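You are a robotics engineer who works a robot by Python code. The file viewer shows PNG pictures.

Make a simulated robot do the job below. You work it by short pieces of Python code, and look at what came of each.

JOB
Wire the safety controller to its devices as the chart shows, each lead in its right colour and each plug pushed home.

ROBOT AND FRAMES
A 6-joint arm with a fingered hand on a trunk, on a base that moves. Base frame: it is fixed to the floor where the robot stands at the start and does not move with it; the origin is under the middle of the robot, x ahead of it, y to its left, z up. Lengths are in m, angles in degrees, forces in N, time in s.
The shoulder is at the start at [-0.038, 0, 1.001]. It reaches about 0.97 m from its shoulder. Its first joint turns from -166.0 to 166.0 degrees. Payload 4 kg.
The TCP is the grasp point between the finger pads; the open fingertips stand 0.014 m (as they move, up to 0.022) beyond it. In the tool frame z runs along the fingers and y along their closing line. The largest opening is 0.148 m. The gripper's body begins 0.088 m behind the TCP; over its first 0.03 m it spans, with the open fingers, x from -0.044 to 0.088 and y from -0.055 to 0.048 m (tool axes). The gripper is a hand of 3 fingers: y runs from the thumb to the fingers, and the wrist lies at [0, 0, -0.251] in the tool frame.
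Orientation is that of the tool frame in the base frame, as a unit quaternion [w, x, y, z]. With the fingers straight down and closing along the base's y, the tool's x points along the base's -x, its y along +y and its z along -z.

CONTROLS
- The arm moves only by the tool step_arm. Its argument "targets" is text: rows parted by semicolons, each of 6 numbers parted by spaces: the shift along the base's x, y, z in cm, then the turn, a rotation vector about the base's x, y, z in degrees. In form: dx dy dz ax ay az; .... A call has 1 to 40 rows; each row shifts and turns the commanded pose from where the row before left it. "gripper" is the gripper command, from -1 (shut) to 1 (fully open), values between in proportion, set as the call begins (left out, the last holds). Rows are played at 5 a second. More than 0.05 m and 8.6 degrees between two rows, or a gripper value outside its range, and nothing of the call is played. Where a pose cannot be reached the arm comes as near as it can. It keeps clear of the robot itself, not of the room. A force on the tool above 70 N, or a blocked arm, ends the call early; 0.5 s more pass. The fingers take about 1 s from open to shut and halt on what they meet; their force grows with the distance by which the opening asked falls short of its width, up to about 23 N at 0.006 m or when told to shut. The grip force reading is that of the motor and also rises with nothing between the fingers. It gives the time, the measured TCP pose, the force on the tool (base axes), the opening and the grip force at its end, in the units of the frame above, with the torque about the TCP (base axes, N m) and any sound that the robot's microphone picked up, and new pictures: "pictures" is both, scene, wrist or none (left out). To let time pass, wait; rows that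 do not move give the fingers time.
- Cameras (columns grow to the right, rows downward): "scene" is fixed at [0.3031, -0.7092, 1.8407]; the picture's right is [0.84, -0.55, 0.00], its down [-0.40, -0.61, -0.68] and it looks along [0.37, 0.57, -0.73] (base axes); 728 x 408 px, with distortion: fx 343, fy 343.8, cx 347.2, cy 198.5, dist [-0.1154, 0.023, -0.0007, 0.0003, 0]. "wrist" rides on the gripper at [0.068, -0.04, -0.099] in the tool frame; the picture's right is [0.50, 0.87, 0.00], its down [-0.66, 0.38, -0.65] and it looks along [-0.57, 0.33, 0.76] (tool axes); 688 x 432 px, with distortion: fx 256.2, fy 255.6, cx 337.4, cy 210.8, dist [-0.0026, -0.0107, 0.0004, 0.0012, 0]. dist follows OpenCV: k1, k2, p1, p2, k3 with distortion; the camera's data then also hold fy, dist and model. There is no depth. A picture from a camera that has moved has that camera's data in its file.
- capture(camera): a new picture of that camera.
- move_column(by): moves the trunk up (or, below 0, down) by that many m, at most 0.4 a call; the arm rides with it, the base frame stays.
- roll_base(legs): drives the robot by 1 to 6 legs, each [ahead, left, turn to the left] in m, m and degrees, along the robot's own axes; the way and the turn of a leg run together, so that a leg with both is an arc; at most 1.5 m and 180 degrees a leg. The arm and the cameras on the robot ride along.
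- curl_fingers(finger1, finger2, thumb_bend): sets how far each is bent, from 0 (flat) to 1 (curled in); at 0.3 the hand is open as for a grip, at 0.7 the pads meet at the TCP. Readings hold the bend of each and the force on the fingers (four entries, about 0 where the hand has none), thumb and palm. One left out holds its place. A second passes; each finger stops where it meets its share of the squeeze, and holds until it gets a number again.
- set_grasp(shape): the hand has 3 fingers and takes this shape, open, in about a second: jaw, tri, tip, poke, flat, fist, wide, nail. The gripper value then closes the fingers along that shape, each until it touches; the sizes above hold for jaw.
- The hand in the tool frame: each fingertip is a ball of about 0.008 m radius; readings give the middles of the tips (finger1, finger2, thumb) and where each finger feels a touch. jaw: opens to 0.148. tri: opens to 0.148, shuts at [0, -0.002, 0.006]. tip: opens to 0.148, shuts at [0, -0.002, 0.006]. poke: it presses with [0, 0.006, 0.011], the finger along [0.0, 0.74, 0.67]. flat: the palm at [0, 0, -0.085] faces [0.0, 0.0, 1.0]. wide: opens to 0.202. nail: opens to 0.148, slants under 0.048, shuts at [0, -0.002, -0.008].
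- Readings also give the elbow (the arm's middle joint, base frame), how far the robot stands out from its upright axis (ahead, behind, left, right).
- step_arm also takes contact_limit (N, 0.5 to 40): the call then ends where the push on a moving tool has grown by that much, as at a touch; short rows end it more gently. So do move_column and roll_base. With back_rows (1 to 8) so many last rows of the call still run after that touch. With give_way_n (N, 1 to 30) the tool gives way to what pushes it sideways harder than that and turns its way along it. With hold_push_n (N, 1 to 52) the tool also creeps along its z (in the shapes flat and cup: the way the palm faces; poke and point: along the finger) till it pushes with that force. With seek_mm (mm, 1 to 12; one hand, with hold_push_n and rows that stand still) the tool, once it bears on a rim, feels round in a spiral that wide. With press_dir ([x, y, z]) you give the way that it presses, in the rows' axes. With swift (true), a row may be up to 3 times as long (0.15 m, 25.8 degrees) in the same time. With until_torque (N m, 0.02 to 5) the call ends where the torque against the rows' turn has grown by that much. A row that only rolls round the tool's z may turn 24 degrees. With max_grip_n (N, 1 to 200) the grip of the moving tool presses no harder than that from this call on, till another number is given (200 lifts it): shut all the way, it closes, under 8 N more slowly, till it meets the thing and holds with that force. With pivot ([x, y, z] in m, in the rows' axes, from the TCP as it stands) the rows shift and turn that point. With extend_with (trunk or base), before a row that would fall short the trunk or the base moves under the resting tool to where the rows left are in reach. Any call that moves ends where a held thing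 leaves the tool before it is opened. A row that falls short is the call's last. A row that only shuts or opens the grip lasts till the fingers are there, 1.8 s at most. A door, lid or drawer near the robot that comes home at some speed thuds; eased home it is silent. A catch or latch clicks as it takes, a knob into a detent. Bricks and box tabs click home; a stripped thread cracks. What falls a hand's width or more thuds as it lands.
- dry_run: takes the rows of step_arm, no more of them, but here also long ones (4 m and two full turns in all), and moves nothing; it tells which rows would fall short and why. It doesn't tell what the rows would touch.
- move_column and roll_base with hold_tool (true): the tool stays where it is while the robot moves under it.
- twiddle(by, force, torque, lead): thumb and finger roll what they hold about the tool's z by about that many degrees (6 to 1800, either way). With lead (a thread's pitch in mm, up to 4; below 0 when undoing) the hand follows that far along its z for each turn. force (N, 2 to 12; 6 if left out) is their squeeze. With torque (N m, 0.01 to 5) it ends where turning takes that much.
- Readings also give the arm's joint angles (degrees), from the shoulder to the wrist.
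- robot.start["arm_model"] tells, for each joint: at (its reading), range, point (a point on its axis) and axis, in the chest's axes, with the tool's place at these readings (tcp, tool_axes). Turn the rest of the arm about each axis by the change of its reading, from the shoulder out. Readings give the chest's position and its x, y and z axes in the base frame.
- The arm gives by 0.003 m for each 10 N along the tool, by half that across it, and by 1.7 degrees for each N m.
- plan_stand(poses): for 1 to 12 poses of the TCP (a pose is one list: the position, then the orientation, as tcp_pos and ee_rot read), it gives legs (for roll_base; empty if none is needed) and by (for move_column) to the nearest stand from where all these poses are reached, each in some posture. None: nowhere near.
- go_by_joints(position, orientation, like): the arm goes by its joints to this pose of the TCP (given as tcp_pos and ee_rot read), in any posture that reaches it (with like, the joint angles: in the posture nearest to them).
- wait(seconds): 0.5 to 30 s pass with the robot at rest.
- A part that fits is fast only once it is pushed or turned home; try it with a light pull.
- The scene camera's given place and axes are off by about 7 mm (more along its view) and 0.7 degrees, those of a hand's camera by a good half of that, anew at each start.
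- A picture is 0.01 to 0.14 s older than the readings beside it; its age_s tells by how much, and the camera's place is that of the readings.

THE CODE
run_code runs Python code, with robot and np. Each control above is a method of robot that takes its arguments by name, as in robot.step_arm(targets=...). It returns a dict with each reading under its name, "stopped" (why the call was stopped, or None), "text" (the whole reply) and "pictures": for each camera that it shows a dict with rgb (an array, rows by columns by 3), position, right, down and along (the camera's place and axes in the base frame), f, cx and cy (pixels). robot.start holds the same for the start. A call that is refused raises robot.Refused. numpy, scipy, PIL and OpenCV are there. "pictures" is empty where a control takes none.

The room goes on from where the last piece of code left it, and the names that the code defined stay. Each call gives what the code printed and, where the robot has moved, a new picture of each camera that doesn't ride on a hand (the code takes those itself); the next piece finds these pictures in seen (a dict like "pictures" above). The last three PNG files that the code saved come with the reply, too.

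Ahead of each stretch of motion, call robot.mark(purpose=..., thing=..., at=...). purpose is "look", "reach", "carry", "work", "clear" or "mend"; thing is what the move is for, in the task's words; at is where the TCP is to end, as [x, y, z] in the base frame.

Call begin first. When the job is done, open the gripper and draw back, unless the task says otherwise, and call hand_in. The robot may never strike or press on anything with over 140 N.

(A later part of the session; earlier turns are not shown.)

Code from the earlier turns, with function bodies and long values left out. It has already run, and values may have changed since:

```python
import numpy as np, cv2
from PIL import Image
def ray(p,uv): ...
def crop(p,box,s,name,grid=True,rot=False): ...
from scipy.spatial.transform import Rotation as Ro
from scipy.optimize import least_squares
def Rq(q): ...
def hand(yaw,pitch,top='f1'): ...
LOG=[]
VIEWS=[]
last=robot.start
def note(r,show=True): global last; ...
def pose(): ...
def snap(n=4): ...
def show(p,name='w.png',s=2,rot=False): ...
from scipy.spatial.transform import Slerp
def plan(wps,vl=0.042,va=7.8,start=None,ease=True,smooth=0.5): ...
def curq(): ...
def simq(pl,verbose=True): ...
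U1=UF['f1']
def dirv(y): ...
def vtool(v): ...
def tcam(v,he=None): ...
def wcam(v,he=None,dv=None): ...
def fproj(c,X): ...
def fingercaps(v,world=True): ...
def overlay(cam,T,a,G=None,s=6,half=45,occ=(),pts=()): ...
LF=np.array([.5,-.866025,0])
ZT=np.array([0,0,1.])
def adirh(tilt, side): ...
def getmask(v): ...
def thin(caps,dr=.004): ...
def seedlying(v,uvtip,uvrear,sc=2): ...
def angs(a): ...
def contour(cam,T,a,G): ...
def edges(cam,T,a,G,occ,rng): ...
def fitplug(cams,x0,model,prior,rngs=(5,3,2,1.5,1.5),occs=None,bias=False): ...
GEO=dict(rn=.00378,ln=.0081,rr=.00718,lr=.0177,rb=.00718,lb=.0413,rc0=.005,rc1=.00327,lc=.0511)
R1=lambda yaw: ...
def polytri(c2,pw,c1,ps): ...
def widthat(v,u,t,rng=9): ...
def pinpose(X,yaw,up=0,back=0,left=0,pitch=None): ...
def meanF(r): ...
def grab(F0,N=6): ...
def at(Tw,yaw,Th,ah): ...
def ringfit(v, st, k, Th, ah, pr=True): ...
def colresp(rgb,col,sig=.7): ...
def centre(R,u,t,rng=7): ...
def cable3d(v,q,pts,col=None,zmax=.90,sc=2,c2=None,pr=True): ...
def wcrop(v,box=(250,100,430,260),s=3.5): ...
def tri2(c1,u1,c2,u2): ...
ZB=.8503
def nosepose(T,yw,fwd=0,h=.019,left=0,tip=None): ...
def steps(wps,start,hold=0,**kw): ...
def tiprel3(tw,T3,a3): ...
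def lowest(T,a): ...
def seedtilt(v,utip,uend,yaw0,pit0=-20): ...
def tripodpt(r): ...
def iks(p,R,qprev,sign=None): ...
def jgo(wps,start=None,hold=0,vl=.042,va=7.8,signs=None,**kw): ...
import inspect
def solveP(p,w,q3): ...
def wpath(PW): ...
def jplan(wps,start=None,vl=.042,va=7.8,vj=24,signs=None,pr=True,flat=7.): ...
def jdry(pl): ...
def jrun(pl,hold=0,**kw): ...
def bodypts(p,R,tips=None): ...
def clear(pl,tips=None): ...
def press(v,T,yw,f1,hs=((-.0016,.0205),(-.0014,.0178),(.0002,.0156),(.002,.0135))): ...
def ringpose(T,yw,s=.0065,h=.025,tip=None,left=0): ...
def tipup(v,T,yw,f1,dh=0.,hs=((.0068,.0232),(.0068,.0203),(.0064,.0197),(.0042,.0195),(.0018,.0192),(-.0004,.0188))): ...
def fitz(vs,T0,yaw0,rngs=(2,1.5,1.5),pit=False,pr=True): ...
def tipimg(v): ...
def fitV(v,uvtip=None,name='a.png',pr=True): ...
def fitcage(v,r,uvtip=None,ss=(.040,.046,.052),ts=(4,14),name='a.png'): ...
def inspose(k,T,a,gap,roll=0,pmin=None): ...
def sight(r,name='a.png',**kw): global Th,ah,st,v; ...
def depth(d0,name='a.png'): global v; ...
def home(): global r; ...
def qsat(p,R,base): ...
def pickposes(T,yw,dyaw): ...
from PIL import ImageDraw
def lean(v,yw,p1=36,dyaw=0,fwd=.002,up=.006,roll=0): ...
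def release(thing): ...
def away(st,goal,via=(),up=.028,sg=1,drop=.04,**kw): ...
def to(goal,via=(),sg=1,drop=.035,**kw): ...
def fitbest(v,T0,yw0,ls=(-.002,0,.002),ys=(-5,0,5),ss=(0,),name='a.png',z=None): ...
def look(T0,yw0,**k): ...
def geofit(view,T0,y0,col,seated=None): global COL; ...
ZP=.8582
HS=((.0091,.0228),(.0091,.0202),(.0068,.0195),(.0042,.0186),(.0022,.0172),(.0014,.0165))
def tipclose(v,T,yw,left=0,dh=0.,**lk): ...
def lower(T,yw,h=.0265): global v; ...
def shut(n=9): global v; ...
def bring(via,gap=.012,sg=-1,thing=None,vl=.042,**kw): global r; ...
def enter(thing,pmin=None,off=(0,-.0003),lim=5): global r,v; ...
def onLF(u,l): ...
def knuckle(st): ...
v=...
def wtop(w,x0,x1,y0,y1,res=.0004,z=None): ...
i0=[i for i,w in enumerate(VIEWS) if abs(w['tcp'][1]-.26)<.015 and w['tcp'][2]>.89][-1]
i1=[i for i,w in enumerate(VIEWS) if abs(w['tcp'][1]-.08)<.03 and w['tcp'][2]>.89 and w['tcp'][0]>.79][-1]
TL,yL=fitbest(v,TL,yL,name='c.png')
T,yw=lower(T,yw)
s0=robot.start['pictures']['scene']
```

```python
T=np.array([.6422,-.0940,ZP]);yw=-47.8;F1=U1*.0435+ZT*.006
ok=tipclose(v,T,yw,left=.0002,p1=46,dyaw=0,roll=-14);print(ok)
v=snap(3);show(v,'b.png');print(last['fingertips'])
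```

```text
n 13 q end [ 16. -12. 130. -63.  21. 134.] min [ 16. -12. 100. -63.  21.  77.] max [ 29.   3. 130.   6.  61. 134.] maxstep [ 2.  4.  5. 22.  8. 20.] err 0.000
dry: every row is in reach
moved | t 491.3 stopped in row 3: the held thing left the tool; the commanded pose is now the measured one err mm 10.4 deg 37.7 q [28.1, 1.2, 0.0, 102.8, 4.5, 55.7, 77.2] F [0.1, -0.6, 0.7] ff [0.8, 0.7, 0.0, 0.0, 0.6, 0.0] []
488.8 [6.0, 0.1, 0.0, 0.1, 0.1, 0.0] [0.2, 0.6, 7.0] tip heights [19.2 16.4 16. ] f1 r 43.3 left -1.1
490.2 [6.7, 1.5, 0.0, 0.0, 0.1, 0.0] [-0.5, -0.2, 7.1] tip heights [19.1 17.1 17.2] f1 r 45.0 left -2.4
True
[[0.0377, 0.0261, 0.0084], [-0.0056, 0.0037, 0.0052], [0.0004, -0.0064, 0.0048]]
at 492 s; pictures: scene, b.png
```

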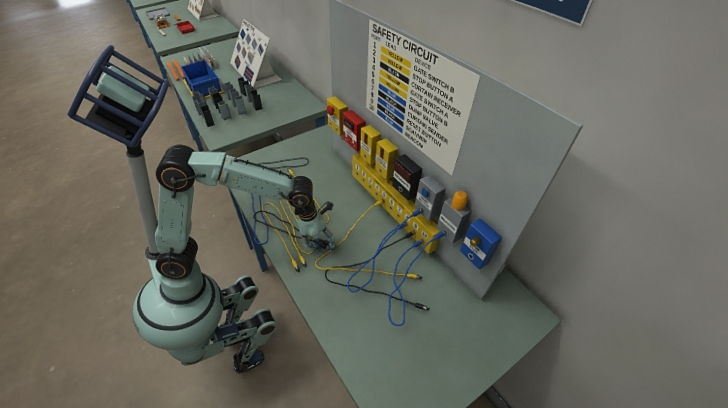

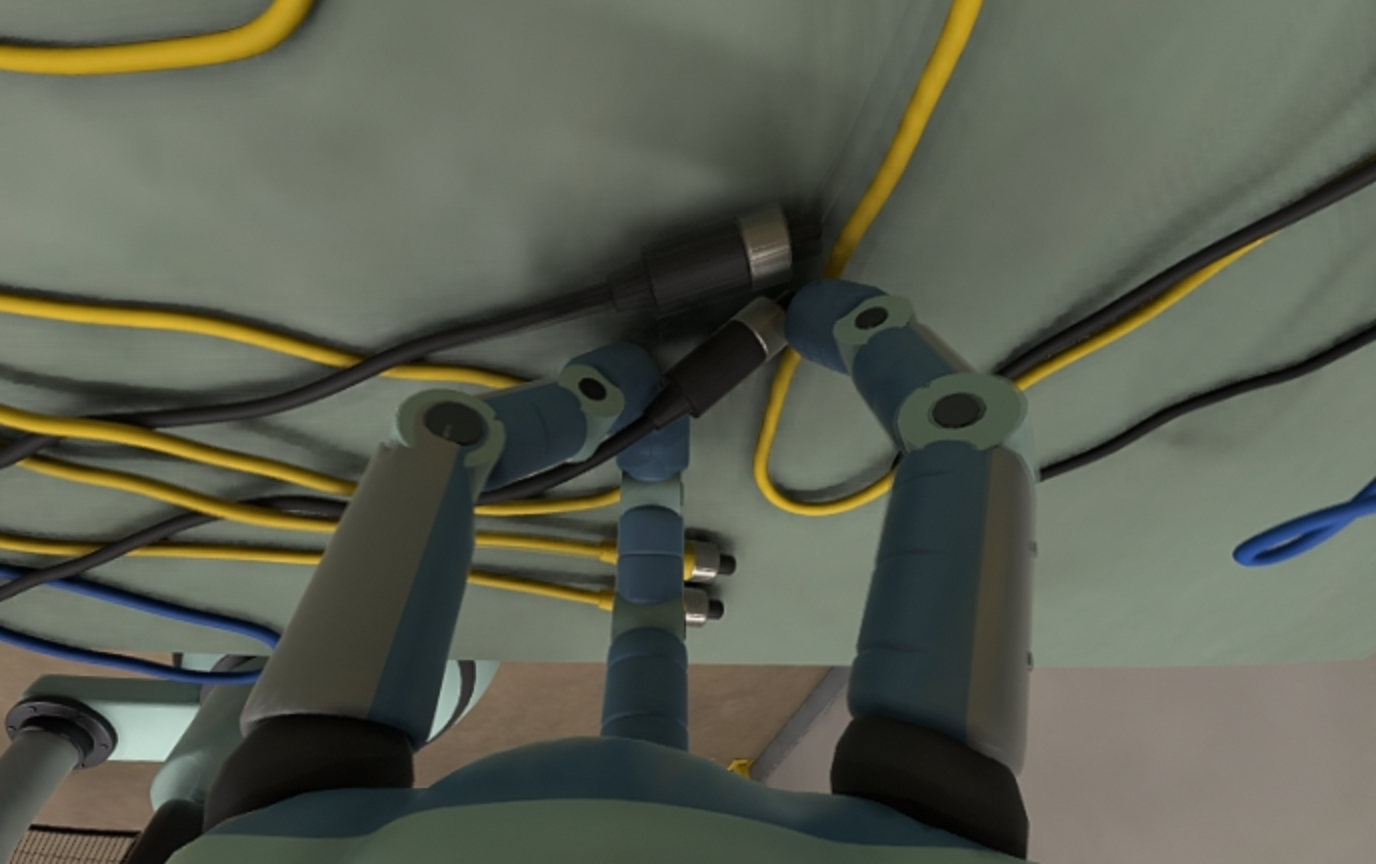

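```python
MP=np.array([-.0035,-.002,.006])
def leanrest(goal):
    pp,RR=pose();X0=pp+RR@MP;X1=goal[0]+goal[1]@MP;ang=np.degrees(Ro.from_matrix(goal[1]@RR.T).magnitude());n=int(np.ceil(ang/7.7+1));sp_=np.ones(n);sp_[0]=sp_[-1]=.5
    sl=Slerp([0,1],Ro.from_matrix([RR,goal[1]]));W=[]
    for f in np.clip(np.cumsum(sp_)/sp_.sum(),0,1):
        R=sl(f).as_matrix();W.append((X0+(X1-X0)*f-R@MP,R))
    return W,(pp,RR)
def tipclose(v,T,yw,left=0,dh=0.,**lk):
    global LG
    f1=np.array(last['fingertips'][0])*.5+F1*.5
    W=[ringpose(T,yw,s,h+dh,tip=f1,left=left) for s,h in HS];pl=(W+lean(W[-1],yw,**lk)[0],vtool(v));simq(pl)
    if not jdry(pl): return None
    r=steps(W,vtool(v),hold=0);r1=r
    r=note(robot.curl_fingers(finger2=.715,thumb_bend=.715),False);r2=r
    ok=max(r['finger forces'][1],r['finger forces'][4])<2.5 and r1['finger forces'][0]>.6 and r['finger forces'][0]>.2
    if ok:
        pl=lean(pose(),yw,**lk);LG=pl[0][-1];r=jrun(pl)
        if r['stopped'] and 'left the tool' in r['stopped'] and jgo.ang>12: r=jrun(leanrest(LG))
    for r_ in(r1,r2):
        p_,R_=np.array(r_['tcp_pos']),Rq(r_['ee_rot']);tp=p_+np.array(r_['fingertips'])@R_.T;f=np.array(r_['fingertips'][0])
        print(r_['time'],r_['finger forces'],r_['ft_force'],'tip heights',((tp[:,2]-ZB)*1e3).round(1),'f1 r %.1f left %.1f'%(f@U1*1e3,f@LF*1e3))
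    return ok
r2=[r_ for r_ in LOG if r_.get('time')==490.2][0];LG=lean((np.array(r2['tcp_pos']),Rq(r2['ee_rot'])),yw,46,0,roll=-14)[0][-1]
pl=leanrest(LG);simq(pl)
if jdry(pl):
    r=jrun(pl);v=snap(2);wcrop(v,(280,100,420,240),5).save('c.png')
    if not r['stopped']: r=shut(12)
```

```text
n 6 q end [ 16. -13. 130. -61.  22. 132.] min [ 16. -13. 106. -61.  22.  78.] max [ 27.  -1. 130.   2.  52. 132.] maxstep [ 2.  4.  6. 21.  8. 19.] err 0.000
dry: every row is in reach
moved | t 494.1 None err mm 0.9 deg 0.3 q [15.9, -12.6, 0.0, 130.0, -61.0, 22.2, 132.2] F [0.3, 0.2, -0.9] ff [0.2, 0.1, 0.1, 0.0, 0.0, 0.0] []
497.0 [0.1, 0.1, 0.0, 0.0, 0.1, 0.0] [[0.0281, 0.0154, 0.0064], [-0.0045, 0.0046, 0.0088], [0.0, -0.004, 0.0063]] [0.0, -0.4, -0.1] 0.3
at 497 s; pictures: scene, c.png, b.png, a.png
```

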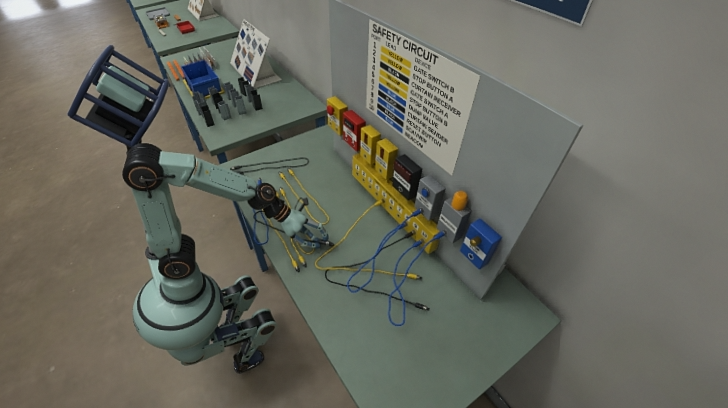

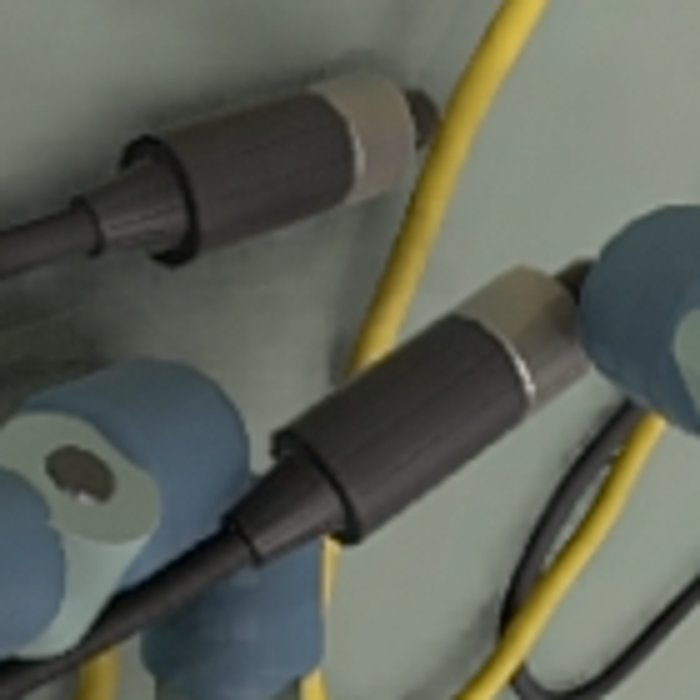

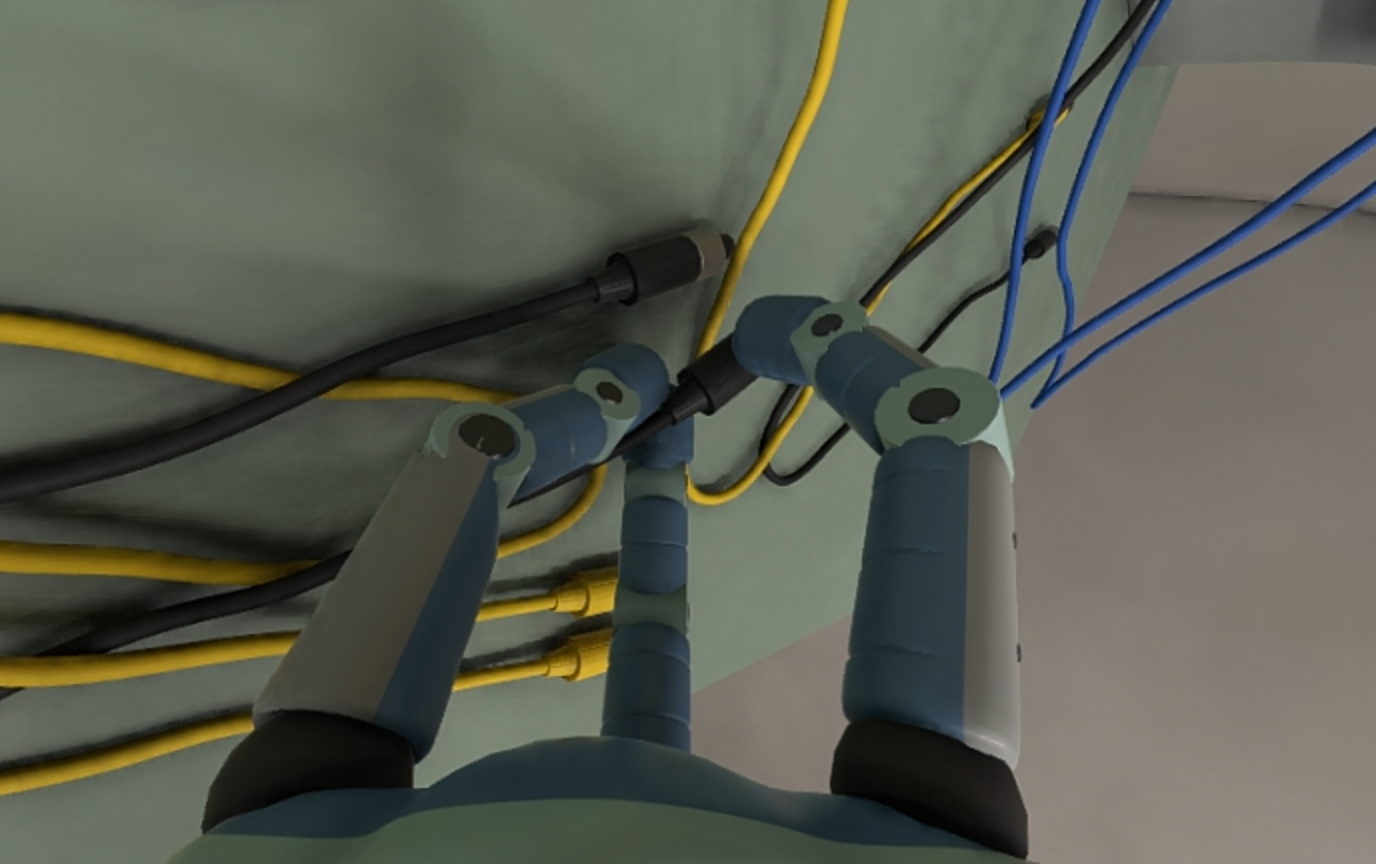

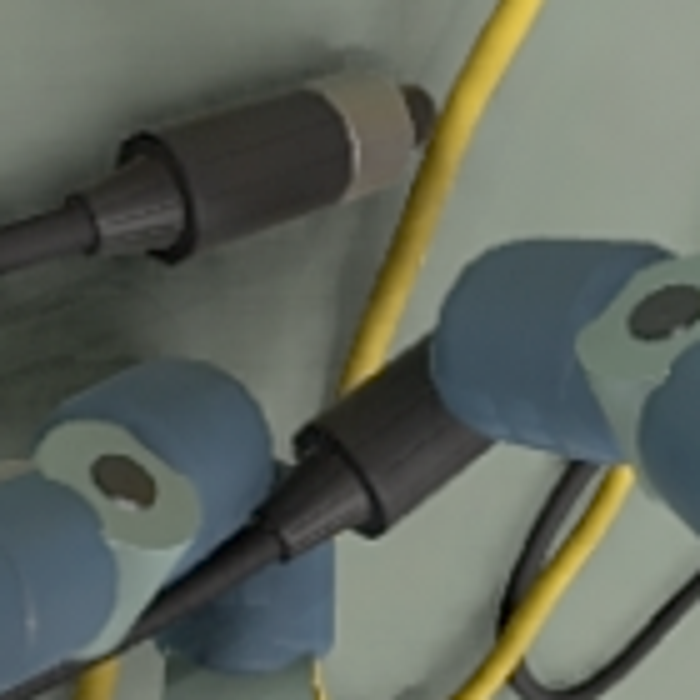

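```python
v2=VIEWS[-2];Th,ah,s_=fitV(v2,uvtip=np.array([397.,157.]),name='a.png');pp,RR=vtool(v2);aw=RR@ah
print('world yaw %.1f pitch %.1f'%(np.degrees(np.arctan2(aw[1],aw[0])),np.degrees(np.arcsin(aw[2]))),Th,last['text'])
d=v['tips'][0]-Th;print('f1 s',-d@ah,'dist',np.linalg.norm(d-ah*(d@ah)),'left',(d-ah*(d@ah))@LF)
```

```text
in V: s 52.3 left -4.3 above 5.1 tilt 54.5 side -9.2 low 25.2 sc [22, 22, 21, 19, 19]
world yaw -45.7 pitch 9.0 [0.02996263 0.03084371 0.0299115 ] time: 497.0
tcp_pos: [0.6114, -0.0595, 0.8797]
ee_rot: [0.271, 0.927, -0.033, 0.257]
ft_force: [0.0, -0.4, -0.1]
mean force: [-0.17, 0.03, -0.04]
torque: [-0.01, 0.0, 0.01]
opening: 0.0024
grip_force: 0.3
shape: jaw
bend: [0.57, 0.69, 0.7]
finger forces: [0.1, 0.1, 0.0, 0.0, 0.1, 0.0]
fingertips: [[0.0281, 0.0154, 0.0064], [-0.0045, 0.0046, 0.0088], [0.0, -0.004, 0.0063]]
joint angles: [15.9, -12.5, 0.0, 129.9, -60.8, 22.2, 132.0]
elbow: [0.2216, 0.1586, 1.2586]
joints allow a turn about the tool's z of: [40.0, -300.0]
trunk travel left (down, up): [-0.04, 0.277]
robot x, y, heading: [0.1955, 0.1488, -0.0]
stands out: [0.458, 0.313, 0.357, 0.26]
chest position: [0.1448, 0.1482, 0.8913]
chest axes: [[0.971, 0.0001, -0.2392], [-0.0001, 1.0, 0.0], [0.2392, 0.0, 0.971]]
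f1 s 0.022956001450262383 dist 0.01636429102108246 left 0.008784840634207905
at 497 s; pictures: a.png
```

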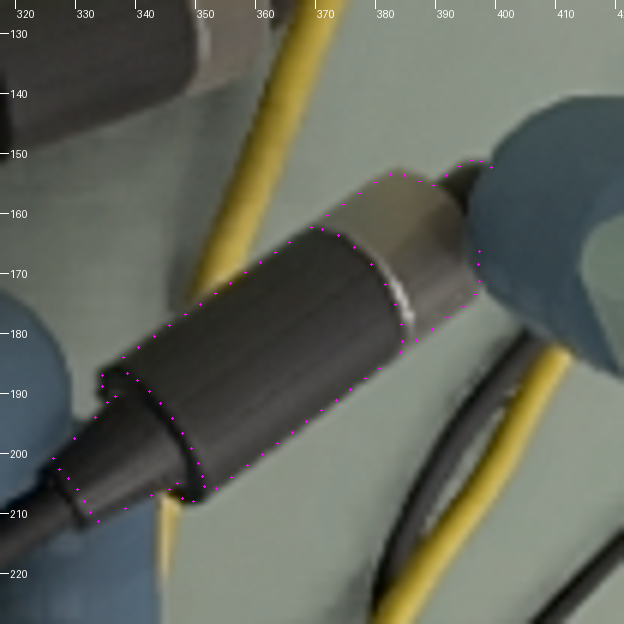

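```python
pp,RR=vtool(v);R1=Ro.from_rotvec([0,np.radians(0),np.radians(-3)]).as_matrix()@RR@Ro.from_rotvec(ZT*np.radians(17)).as_matrix();Mv=MP+U1*.006
g=(pp+RR@Mv-R1@Mv-[0,0,.003],R1);pl=plan([g],va=7.5,start=(pp,RR),ease=False);simq(pl)
print('plug in hand after',angs(R1.T@aw))
r=jrun(pl,hold=6);print(r['fingertips'],r['grip_force']);v=snap(3);show(v,'b.png');wcrop(v,(280,100,420,240),5).save('a.png')
```

```text
n 3 q end [ 14. -12. 129. -62.  26. 154.] min [ 14. -12. 129. -62.  23. 140.] max [ 15. -12. 130. -62.  26. 154.] maxstep [1. 0. 0. 1. 1. 8.] err 0.000
plug in hand after (np.float64(54.90897580497408), np.float64(7.785255998770596))
moved | t 498.9 None err mm 1.5 deg 0.2 q [14.3, -11.5, 0.0, 129.2, -61.9, 25.4, 153.4] F [0.4, 0.2, -0.4] ff [0.1, 0.1, 0.1, 0.0, 0.0, 0.1] []
[[0.011, 0.0059, 0.0015], [-0.0009, 0.0079, 0.0072], [-0.0007, 0.0013, 0.0046]] 13.3
at 499 s; pictures: scene, b.png, a.png
```

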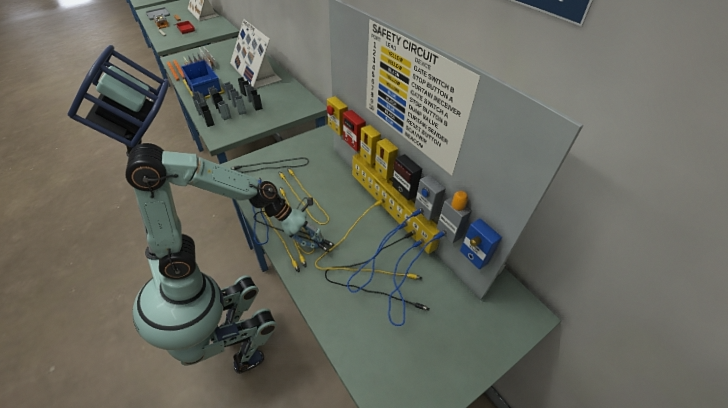

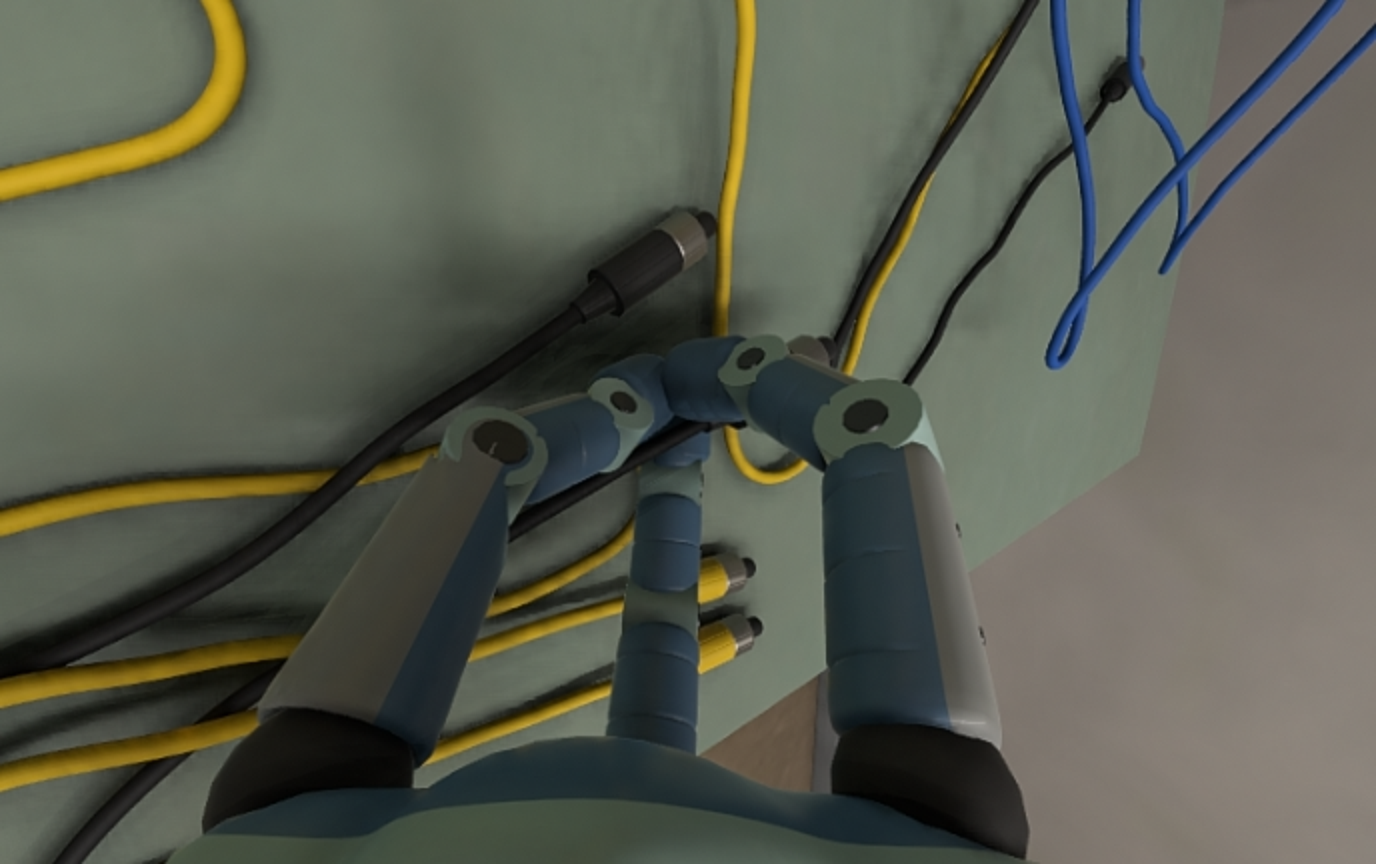

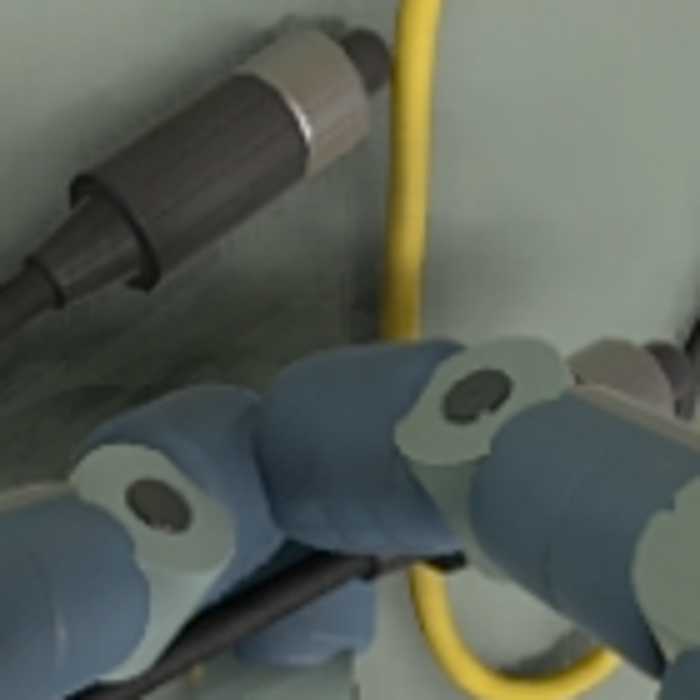

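```python
def pts2plug(v,utip,uend,h0=None):
    c=tcam(v);M=v['tips'][1:].mean(0)
    def f(x):
        a=adirh(x[3],x[4]);E=x[:3]-a*GEO['lc'];return np.r_[fproj(c,x[:3])[0]-utip,fproj(c,E)[0]-uend,(np.linalg.norm(E-v['tips'][1])-.0105)/.002]
    x=least_squares(f,np.r_[.03,.03,.025,1.,-.3],x_scale=[.001]*3+[.02]*2).x;pp,RR=vtool(v);a=adirh(x[3],x[4]);aw=RR@a
    print('tilt/side',np.degrees(x[3:]).round(),'end in hand',(x[:3]-a*GEO['lc']).round(4),'world yaw %.0f pitch %.0f'%(np.degrees(np.arctan2(aw[1],aw[0])),np.degrees(np.arcsin(aw[2]))),'tip',(pp+RR@x[:3]).round(3));return x[:3],a
pts2plug(v,np.array([415.5,175.]),np.array([353.5,213.]))
pp,RR=vtool(v);X=pp+RR@MP;print(X)
for yaw_,pit_ in((-48,30),(-44,28)):
    R1=hand(yaw_,pit_);g=(np.r_[X[:2],ZB+.0205]-R1@MP,R1);print(iks(*g,curq()))
R1=hand(-47,29);g=(np.r_[X[:2],ZB+.0205]-R1@MP,R1)
pl=jplan([g],start=(pp,RR),signs=[-1]);jdry(pl);clear(pl,v['tips']);print([int(np.degrees(np.arctan2(R[1,2],R[0,2]))) for p,R in pl[0]])
```

```text
tilt/side [ 50. -18.] end in hand [-0.0004  0.0176  0.0025] world yaw -72 pitch 3 tip [ 0.618 -0.121  0.884]
[ 0.61064709 -0.05697095  0.870808  ]
[array([  9.34218156, -11.14109994, 140.60314028,  66.66053813,
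       -34.8309684 ,  21.83686426]), array([   9.33227525,  -11.134133  ,  140.62891974, -113.36805724,
         34.85039592, -158.122077  ])]
[array([ 11.53659679, -11.62908828, 143.21225686,  54.23331549,
       -34.13416689,  30.48044641]), array([  11.53469063,  -11.62217705,  143.2392875 , -125.80071278,
         34.15459618, -149.47832669])]
rows 8 q end [ 10. -11. 142.  63. -35.  25.] J4 [-51, -27, -14, -10, 12, 34, 54, 63] J5 [22, 14, 4, -9, -18, -26, -32, -35] J6 range 25.0 142.0 pitch [48, 49, 45, 38, 32, 29, 28, 29]
dry: every row is in reach
max x [0.664, 0.654, 0.638, 0.625, 0.624, 0.624, 0.63, 0.637] 
lowest mm [13, 12, 12, 6, 2, 3, 7, 10]
[-47, -38, -31, -28, -30, -36, -43, -47]
at 502 s; pictures: scene
```

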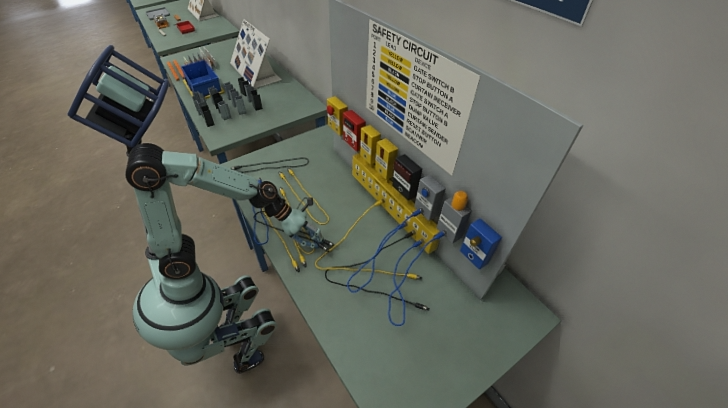

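```python
R1=hand(-48,30);g=(np.r_[X[:2],ZB+.0215]-R1@MP,R1)
pl=jplan([((pp+g[0])/2+[0,0,.016],None),g],start=(pp,RR),signs=[0,-1]);clear(pl,v['tips'])
if jdry(pl):
    robot.mark(purpose='mend',thing='black lead plug for port 7',at=list(map(float,g[0])))
    r=jrun(pl)
    if jgo.ang<3:
        r=note(robot.curl_fingers(finger1=.50),False);print(r['fingertips'],r['finger forces'])
    v=snap(3);show(v,'b.png');wcrop(v,(280,100,440,260),5).save('a.png')
```

```text
rows 9 q end [  9. -11. 141.  67. -35.  22.] J4 [-51, -30, -13, -11, 0, 21, 41, 59, 67] J5 [22, 16, 8, -3, -13, -20, -26, -32, -35] J6 range 22.0 143.0 pitch [48, 49, 46, 40, 34, 31, 29, 29, 29]
max x [0.664, 0.655, 0.641, 0.626, 0.624, 0.624, 0.624, 0.633, 0.64] 
lowest mm [15, 18, 22, 21, 15, 10, 9, 10, 12]
dry: every row is in reach
moved | t 505.8 None err mm 2.1 deg 0.2 q [9.8, -11.1, 0.0, 140.5, 66.2, -34.6, 22.0] F [0.0, -0.4, -1.4] ff [0.0, 0.0, 0.1, 0.1, 0.1, 0.0] []
[[0.033, 0.0187, 0.0062], [0.0023, 0.0088, 0.007], [0.0002, 0.001, 0.0052]] [0.1, 0.0, 0.0, 0.0, 0.1, 0.0]
at 507 s; pictures: scene, b.png, a.png
```

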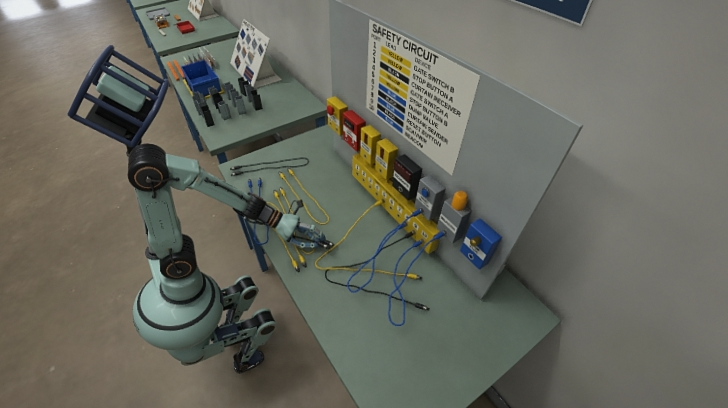

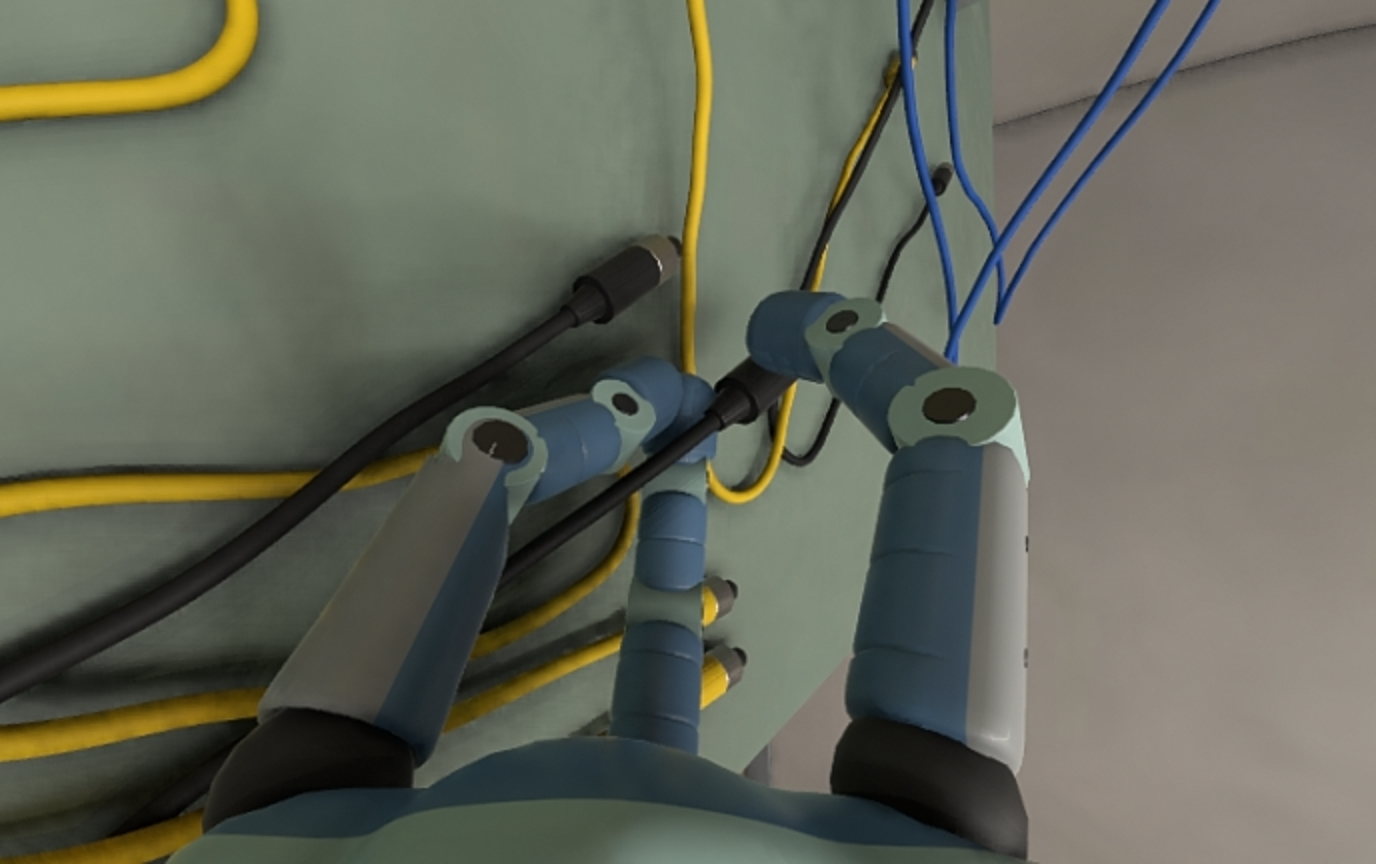

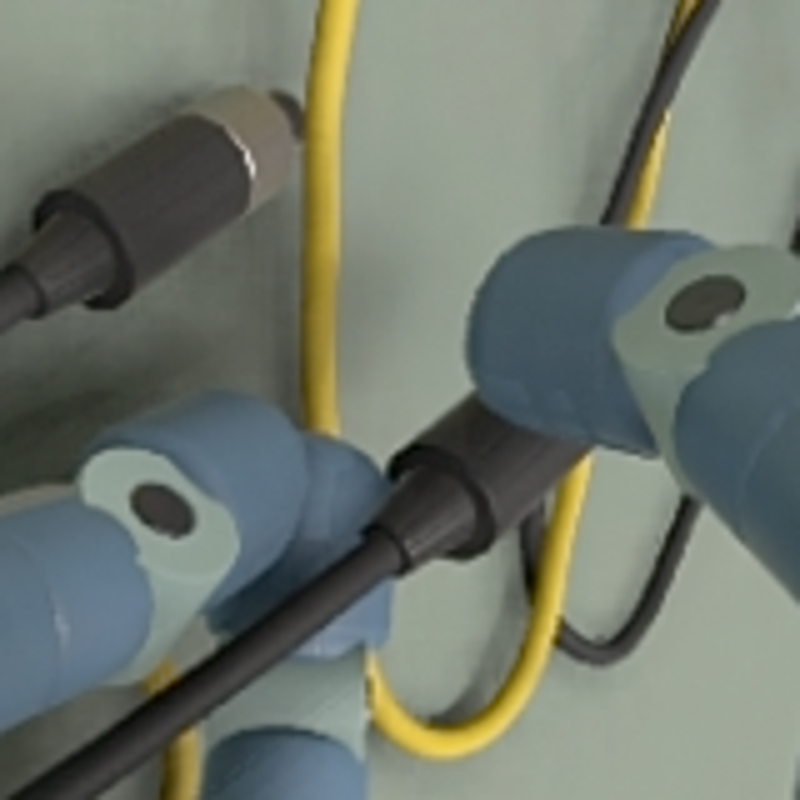

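```python
def fitfree(v,uend,urear,name='a.png',ds=(.135,.145,.155),prior_h=None):
    c=tcam(v);c['mask']=getmask(v);o=thin(fingercaps(v,False),.0045);mod=lambda x:(x[:3]+adirh(x[3],x[4])*GEO['lc'],adirh(x[3],x[4]),GEO);res=[];pp,RR=vtool(v)
    for D in ds:
        E=c['position']+ray(c,np.array(uend,float))*D
        for pw in(-15,0,12):
            f=lambda an:np.r_[fproj(c,E+adirh(*an)*.0095)[0]-urear,((RR@adirh(*an))[2]-np.sin(np.radians(pw)))/.03]
            an=least_squares(f,[.5,-.2]).x
            try: x,info=fitplug([c],np.r_[E,an],mod,lambda x:np.r_[(x[:3]-E)/.01,(x[3:]-an)/.3],(3,2,1.5,1.5),[o],bias=True)
            except Exception: continue
            q_,n_,w=edges(c,*mod(x),o,1.5);e=((fproj(c,contour(c,*mod(x))[0])-q_)*n_).sum(1);res.append(((np.minimum(w*2,1)*np.exp(-.5*(e/.6)**2)).sum(),x))
    res.sort(key=lambda t:-t[0])
    for sc,x in res[:4]:
        T,a,_=mod(x);aw=RR@a;print('sc %.0f end U %.1f L %.1f z %.1f'%(sc,x[:3]@U1*1e3,x[:3]@LF*1e3,x[2]*1e3),'tilt/side',np.degrees(x[3:]).round(),'world yaw %.0f pitch %.0f'%(np.degrees(np.arctan2(aw[1],aw[0])),np.degrees(np.arcsin(aw[2]))),'end height %.1f'%(((pp+RR@x[:3])[2]-ZB)*1e3))
    T,a,_=mod(res[0][1]);c=dict(c);c['rgb']=(255*(v['rgb']/255.)**.6).astype(np.uint8);overlay(c,T,a,s=6,half=52,occ=o).save(name);return T,a
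Th,ah=fitfree(v,(357.5,209.5),np.array([368.,200.]),ds=(.135,.143,.151))
print([(t@U1*1e3).round(1) for t in v['tips']],[(t@LF*1e3).round(1) for t in v['tips']])
```

```text
Traceback (most recent call last):
  File "code240", line 15, in <module>
    Th,ah=fitfree(v,(357.5,209.5),np.array([368.,200.]),ds=(.135,.143,.151))
          ~~~~~~~^^^^^^^^^^^^^^^^^^^^^^^^^^^^^^^^^^^^^^^^^^^^^^^^^^^^^^^^^^^
  File "code240", line 14, in fitfree
    T,a,_=mod(res[0][1]);c=dict(c);c['rgb']=(255*(v['rgb']/255.)**.6).astype(np.uint8);overlay(c,T,a,s=6,half=52,occ=o).save(name);return T,a
              ~~~^^^
IndexError: list index out of range
at 507 s; pictures: none, as the robot has not moved
```

```python
src=inspect.getsource(fitfree).replace("c['mask']=getmask(v);","c['mask']=getmask(v);c['pmask']=plugcol(v['rgb'],COL).astype(np.float32);");exec(src)
Th,ah=fitfree(v,(357.5,209.5),np.array([368.,200.]),ds=(.135,.143,.151))
print([(t@U1*1e3).round(1) for t in v['tips']],[(t@LF*1e3).round(1) for t in v['tips']])
```

```text
sc 40 end U 12.7 L -10.1 z -2.3 tilt/side [ 40. -16.] world yaw -64 pitch 9 end height 40.4
sc 40 end U 12.7 L -10.1 z -2.3 tilt/side [ 40. -16.] world yaw -64 pitch 9 end height 40.5
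sc 40 end U 12.6 L -10.3 z -2.0 tilt/side [ 40. -16.] world yaw -64 pitch 9 end height 40.2
sc 40 end U 12.5 L -10.5 z -1.7 tilt/side [ 40. -16.] world yaw -64 pitch 10 end height 40.0
[np.float64(37.9), np.float64(6.4), np.float64(0.7)] [np.float64(0.3), np.float64(-6.5), np.float64(-0.8)]
at 507 s; pictures: a.png
```

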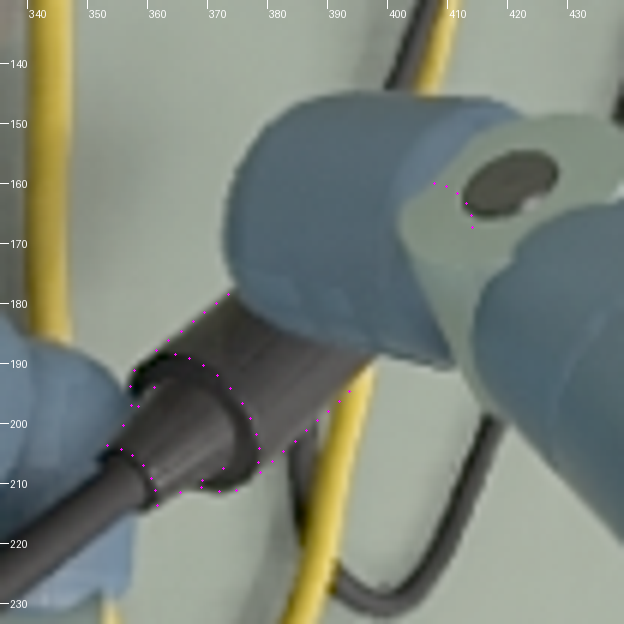

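```python
r=note(robot.curl_fingers(finger1=.48,finger2=.70,thumb_bend=.70),False);print(r['fingertips'])
v=snap(2);a1=wcrop(v,(280,100,440,260),4)
pp,RR=vtool(v);X=pp+RR@MP;R1=hand(-57,42)@Ro.from_rotvec(ZT*np.radians(-28)).as_matrix();g=(X+[0,0,.003]+dirv(-140)*.008-R1@MP,R1)
pl=plan([g],va=7.5,start=(pp,RR));simq(pl);clear(pl,v['tips']);a1.save('a.png');show(v,'b.png')
```

```text
[[0.0422, 0.0242, 0.0061], [-0.0071, 0.0037, 0.0059], [0.0001, -0.008, 0.0054]]
n 5 q end [ 11. -11. 130. 108. -32. -42.] min [ 10. -12. 130.  70. -33. -42.] max [ 11. -11. 139. 108. -30.  15.] maxstep [ 0.  0.  3. 11.  2. 17.] err 0.000
max x [0.643, 0.649, 0.653, 0.658, 0.66] 
lowest mm [11, 11, 11, 12, 12]
at 508 s; pictures: scene, a.png, b.png
```

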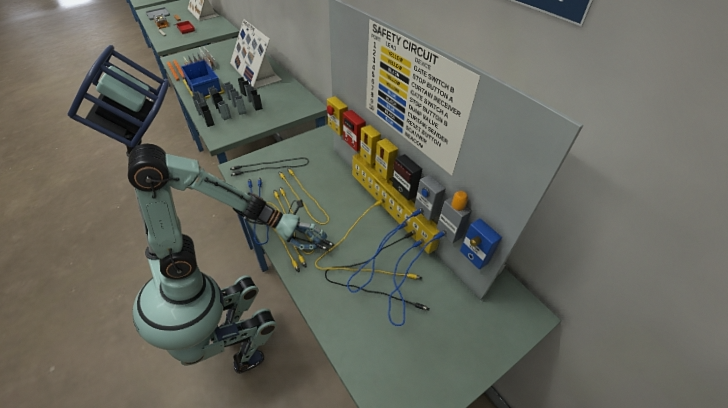

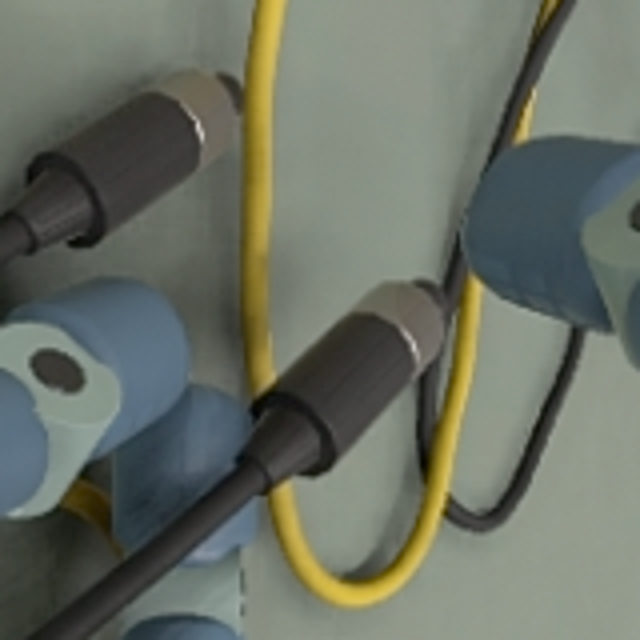

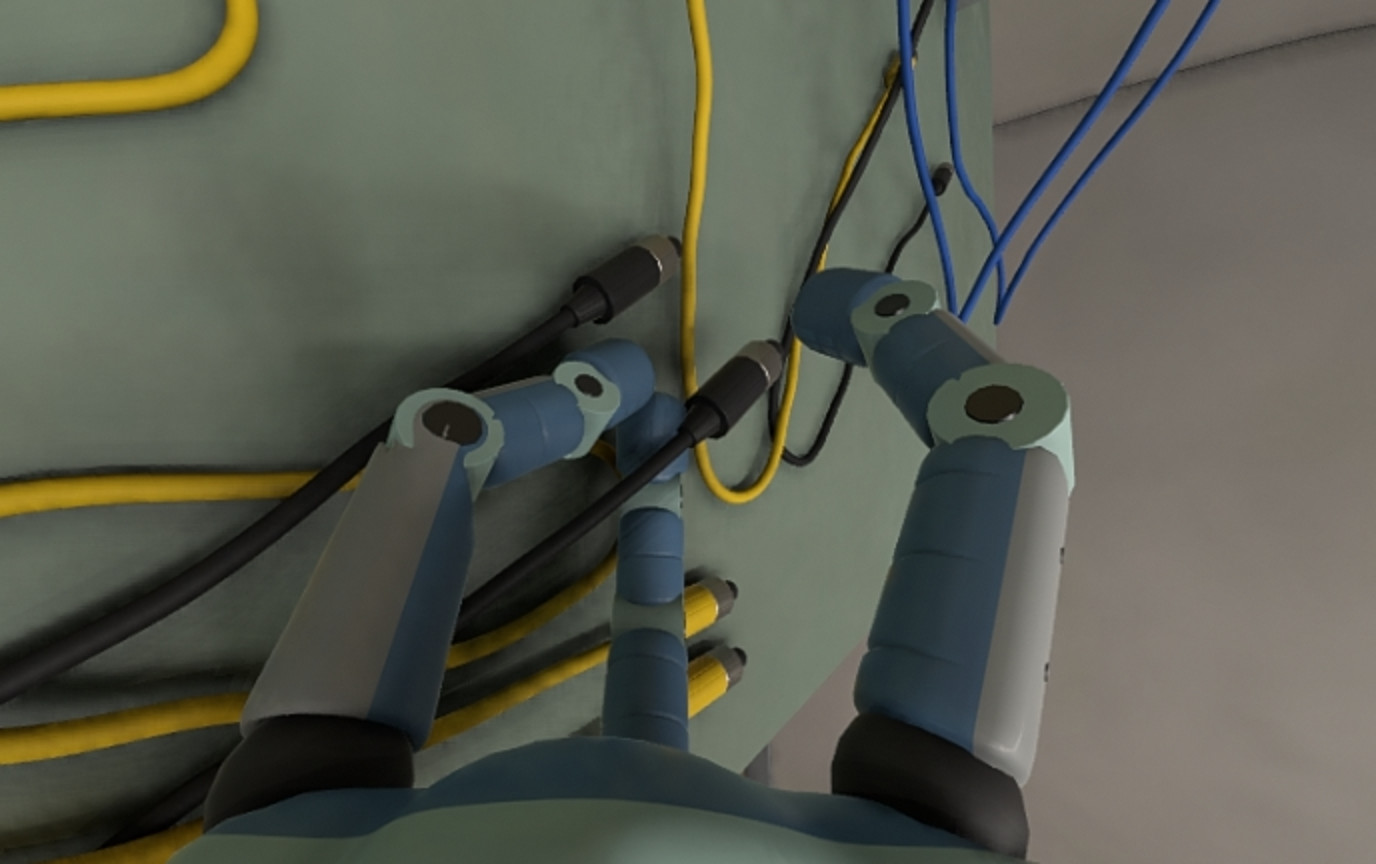

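```python
r=jrun(pl,hold=4);v=snap(2);show(v,'b.png');wcrop(v,(280,100,440,260),5).save('a.png')
```

```text
moved | t 510.1 None err mm 1.1 deg 0.2 q [10.9, -10.9, 0.0, 130.2, 107.6, -31.9, -41.6] F [-0.2, -0.3, 0.0] ff [0.1, 0.1, 0.0, 0.0, 0.0, 0.0] []
at 511 s; pictures: scene, b.png, a.png
```

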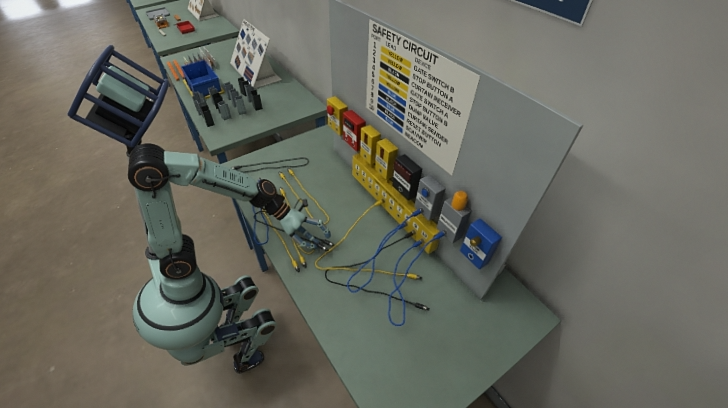

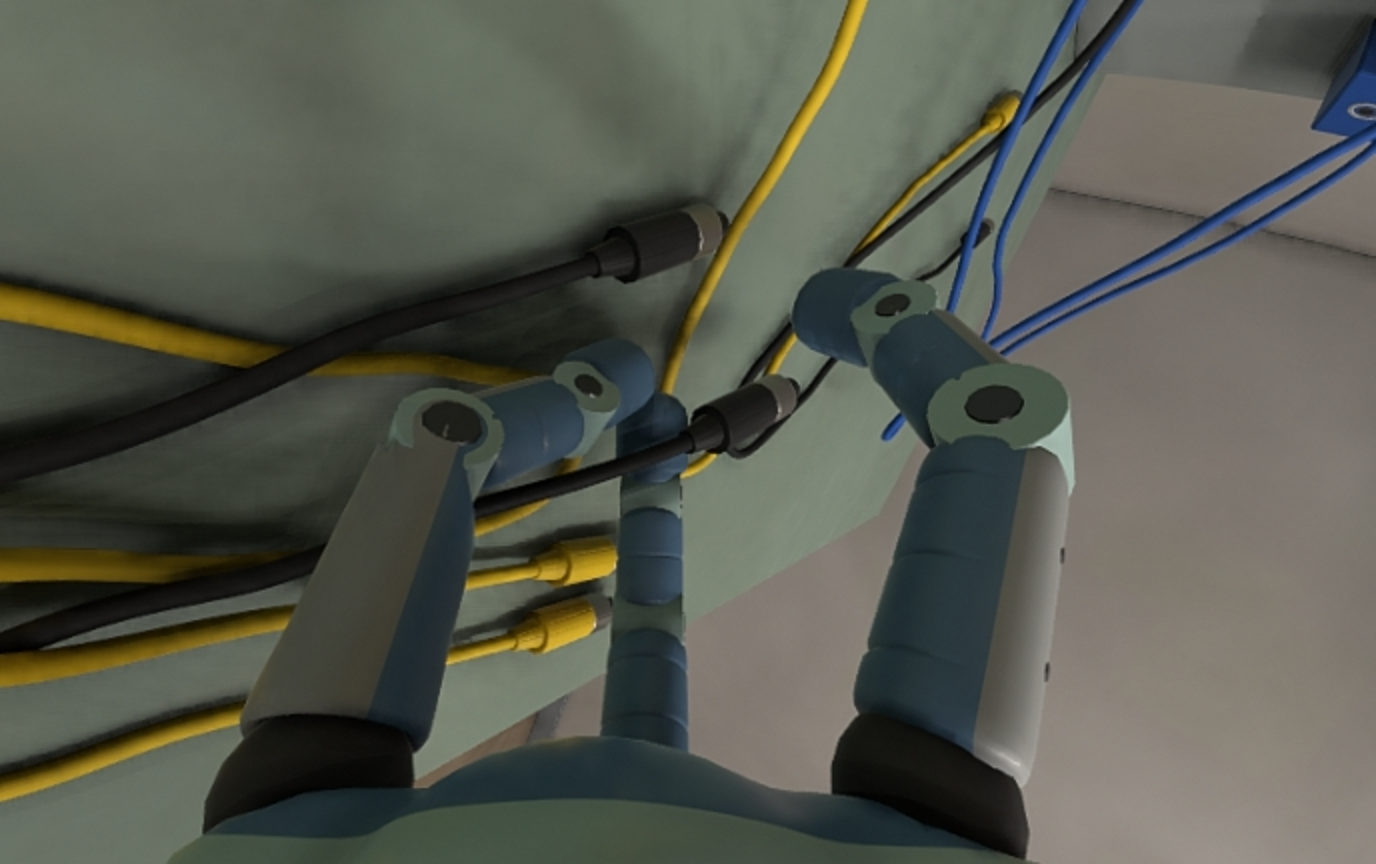

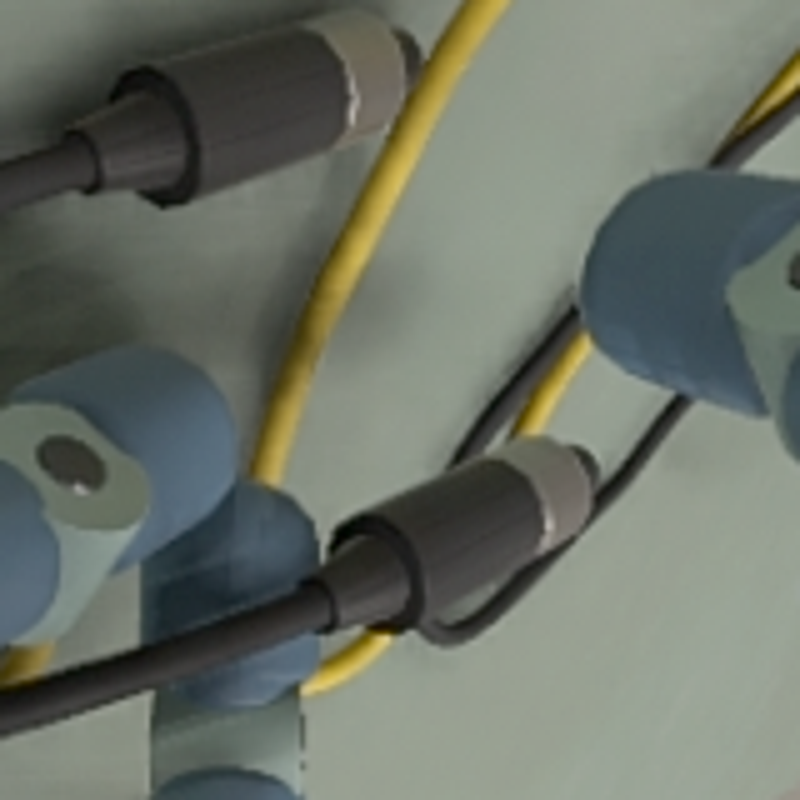

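```python
pp,RR=vtool(v);X=pp+RR@MP;R1=hand(-62,48)@Ro.from_rotvec(ZT*np.radians(-38)).as_matrix();g=(X+[0,0,.002]+dirv(-145)*.028-R1@MP,R1)
pl=plan([g],va=5,vl=.009,start=(pp,RR));simq(pl);clear(pl,v['tips'])
r=jrun(pl,hold=3);v=snap(2);show(v,'b.png');wcrop(v,(280,100,440,260),5).save('a.png')
```

```text
n 5 q end [ 16. -12. 128. 126. -33. -68.] min [ 11. -12. 128. 110. -33. -68.] max [ 16. -11. 130. 126. -32. -45.] maxstep [1. 0. 1. 5. 0. 7.] err 0.000
max x [0.658, 0.655, 0.651, 0.647, 0.646] 
lowest mm [12, 12, 12, 13, 13]
moved | t 512.3 None err mm 1.6 deg 0.2 q [15.6, -11.9, 0.0, 127.8, 124.8, -32.4, -67.2] F [-0.1, 0.1, 0.8] ff [0.1, 0.0, 0.0, 0.0, 0.0, 0.0] []
at 513 s; pictures: scene, b.png, a.png
```

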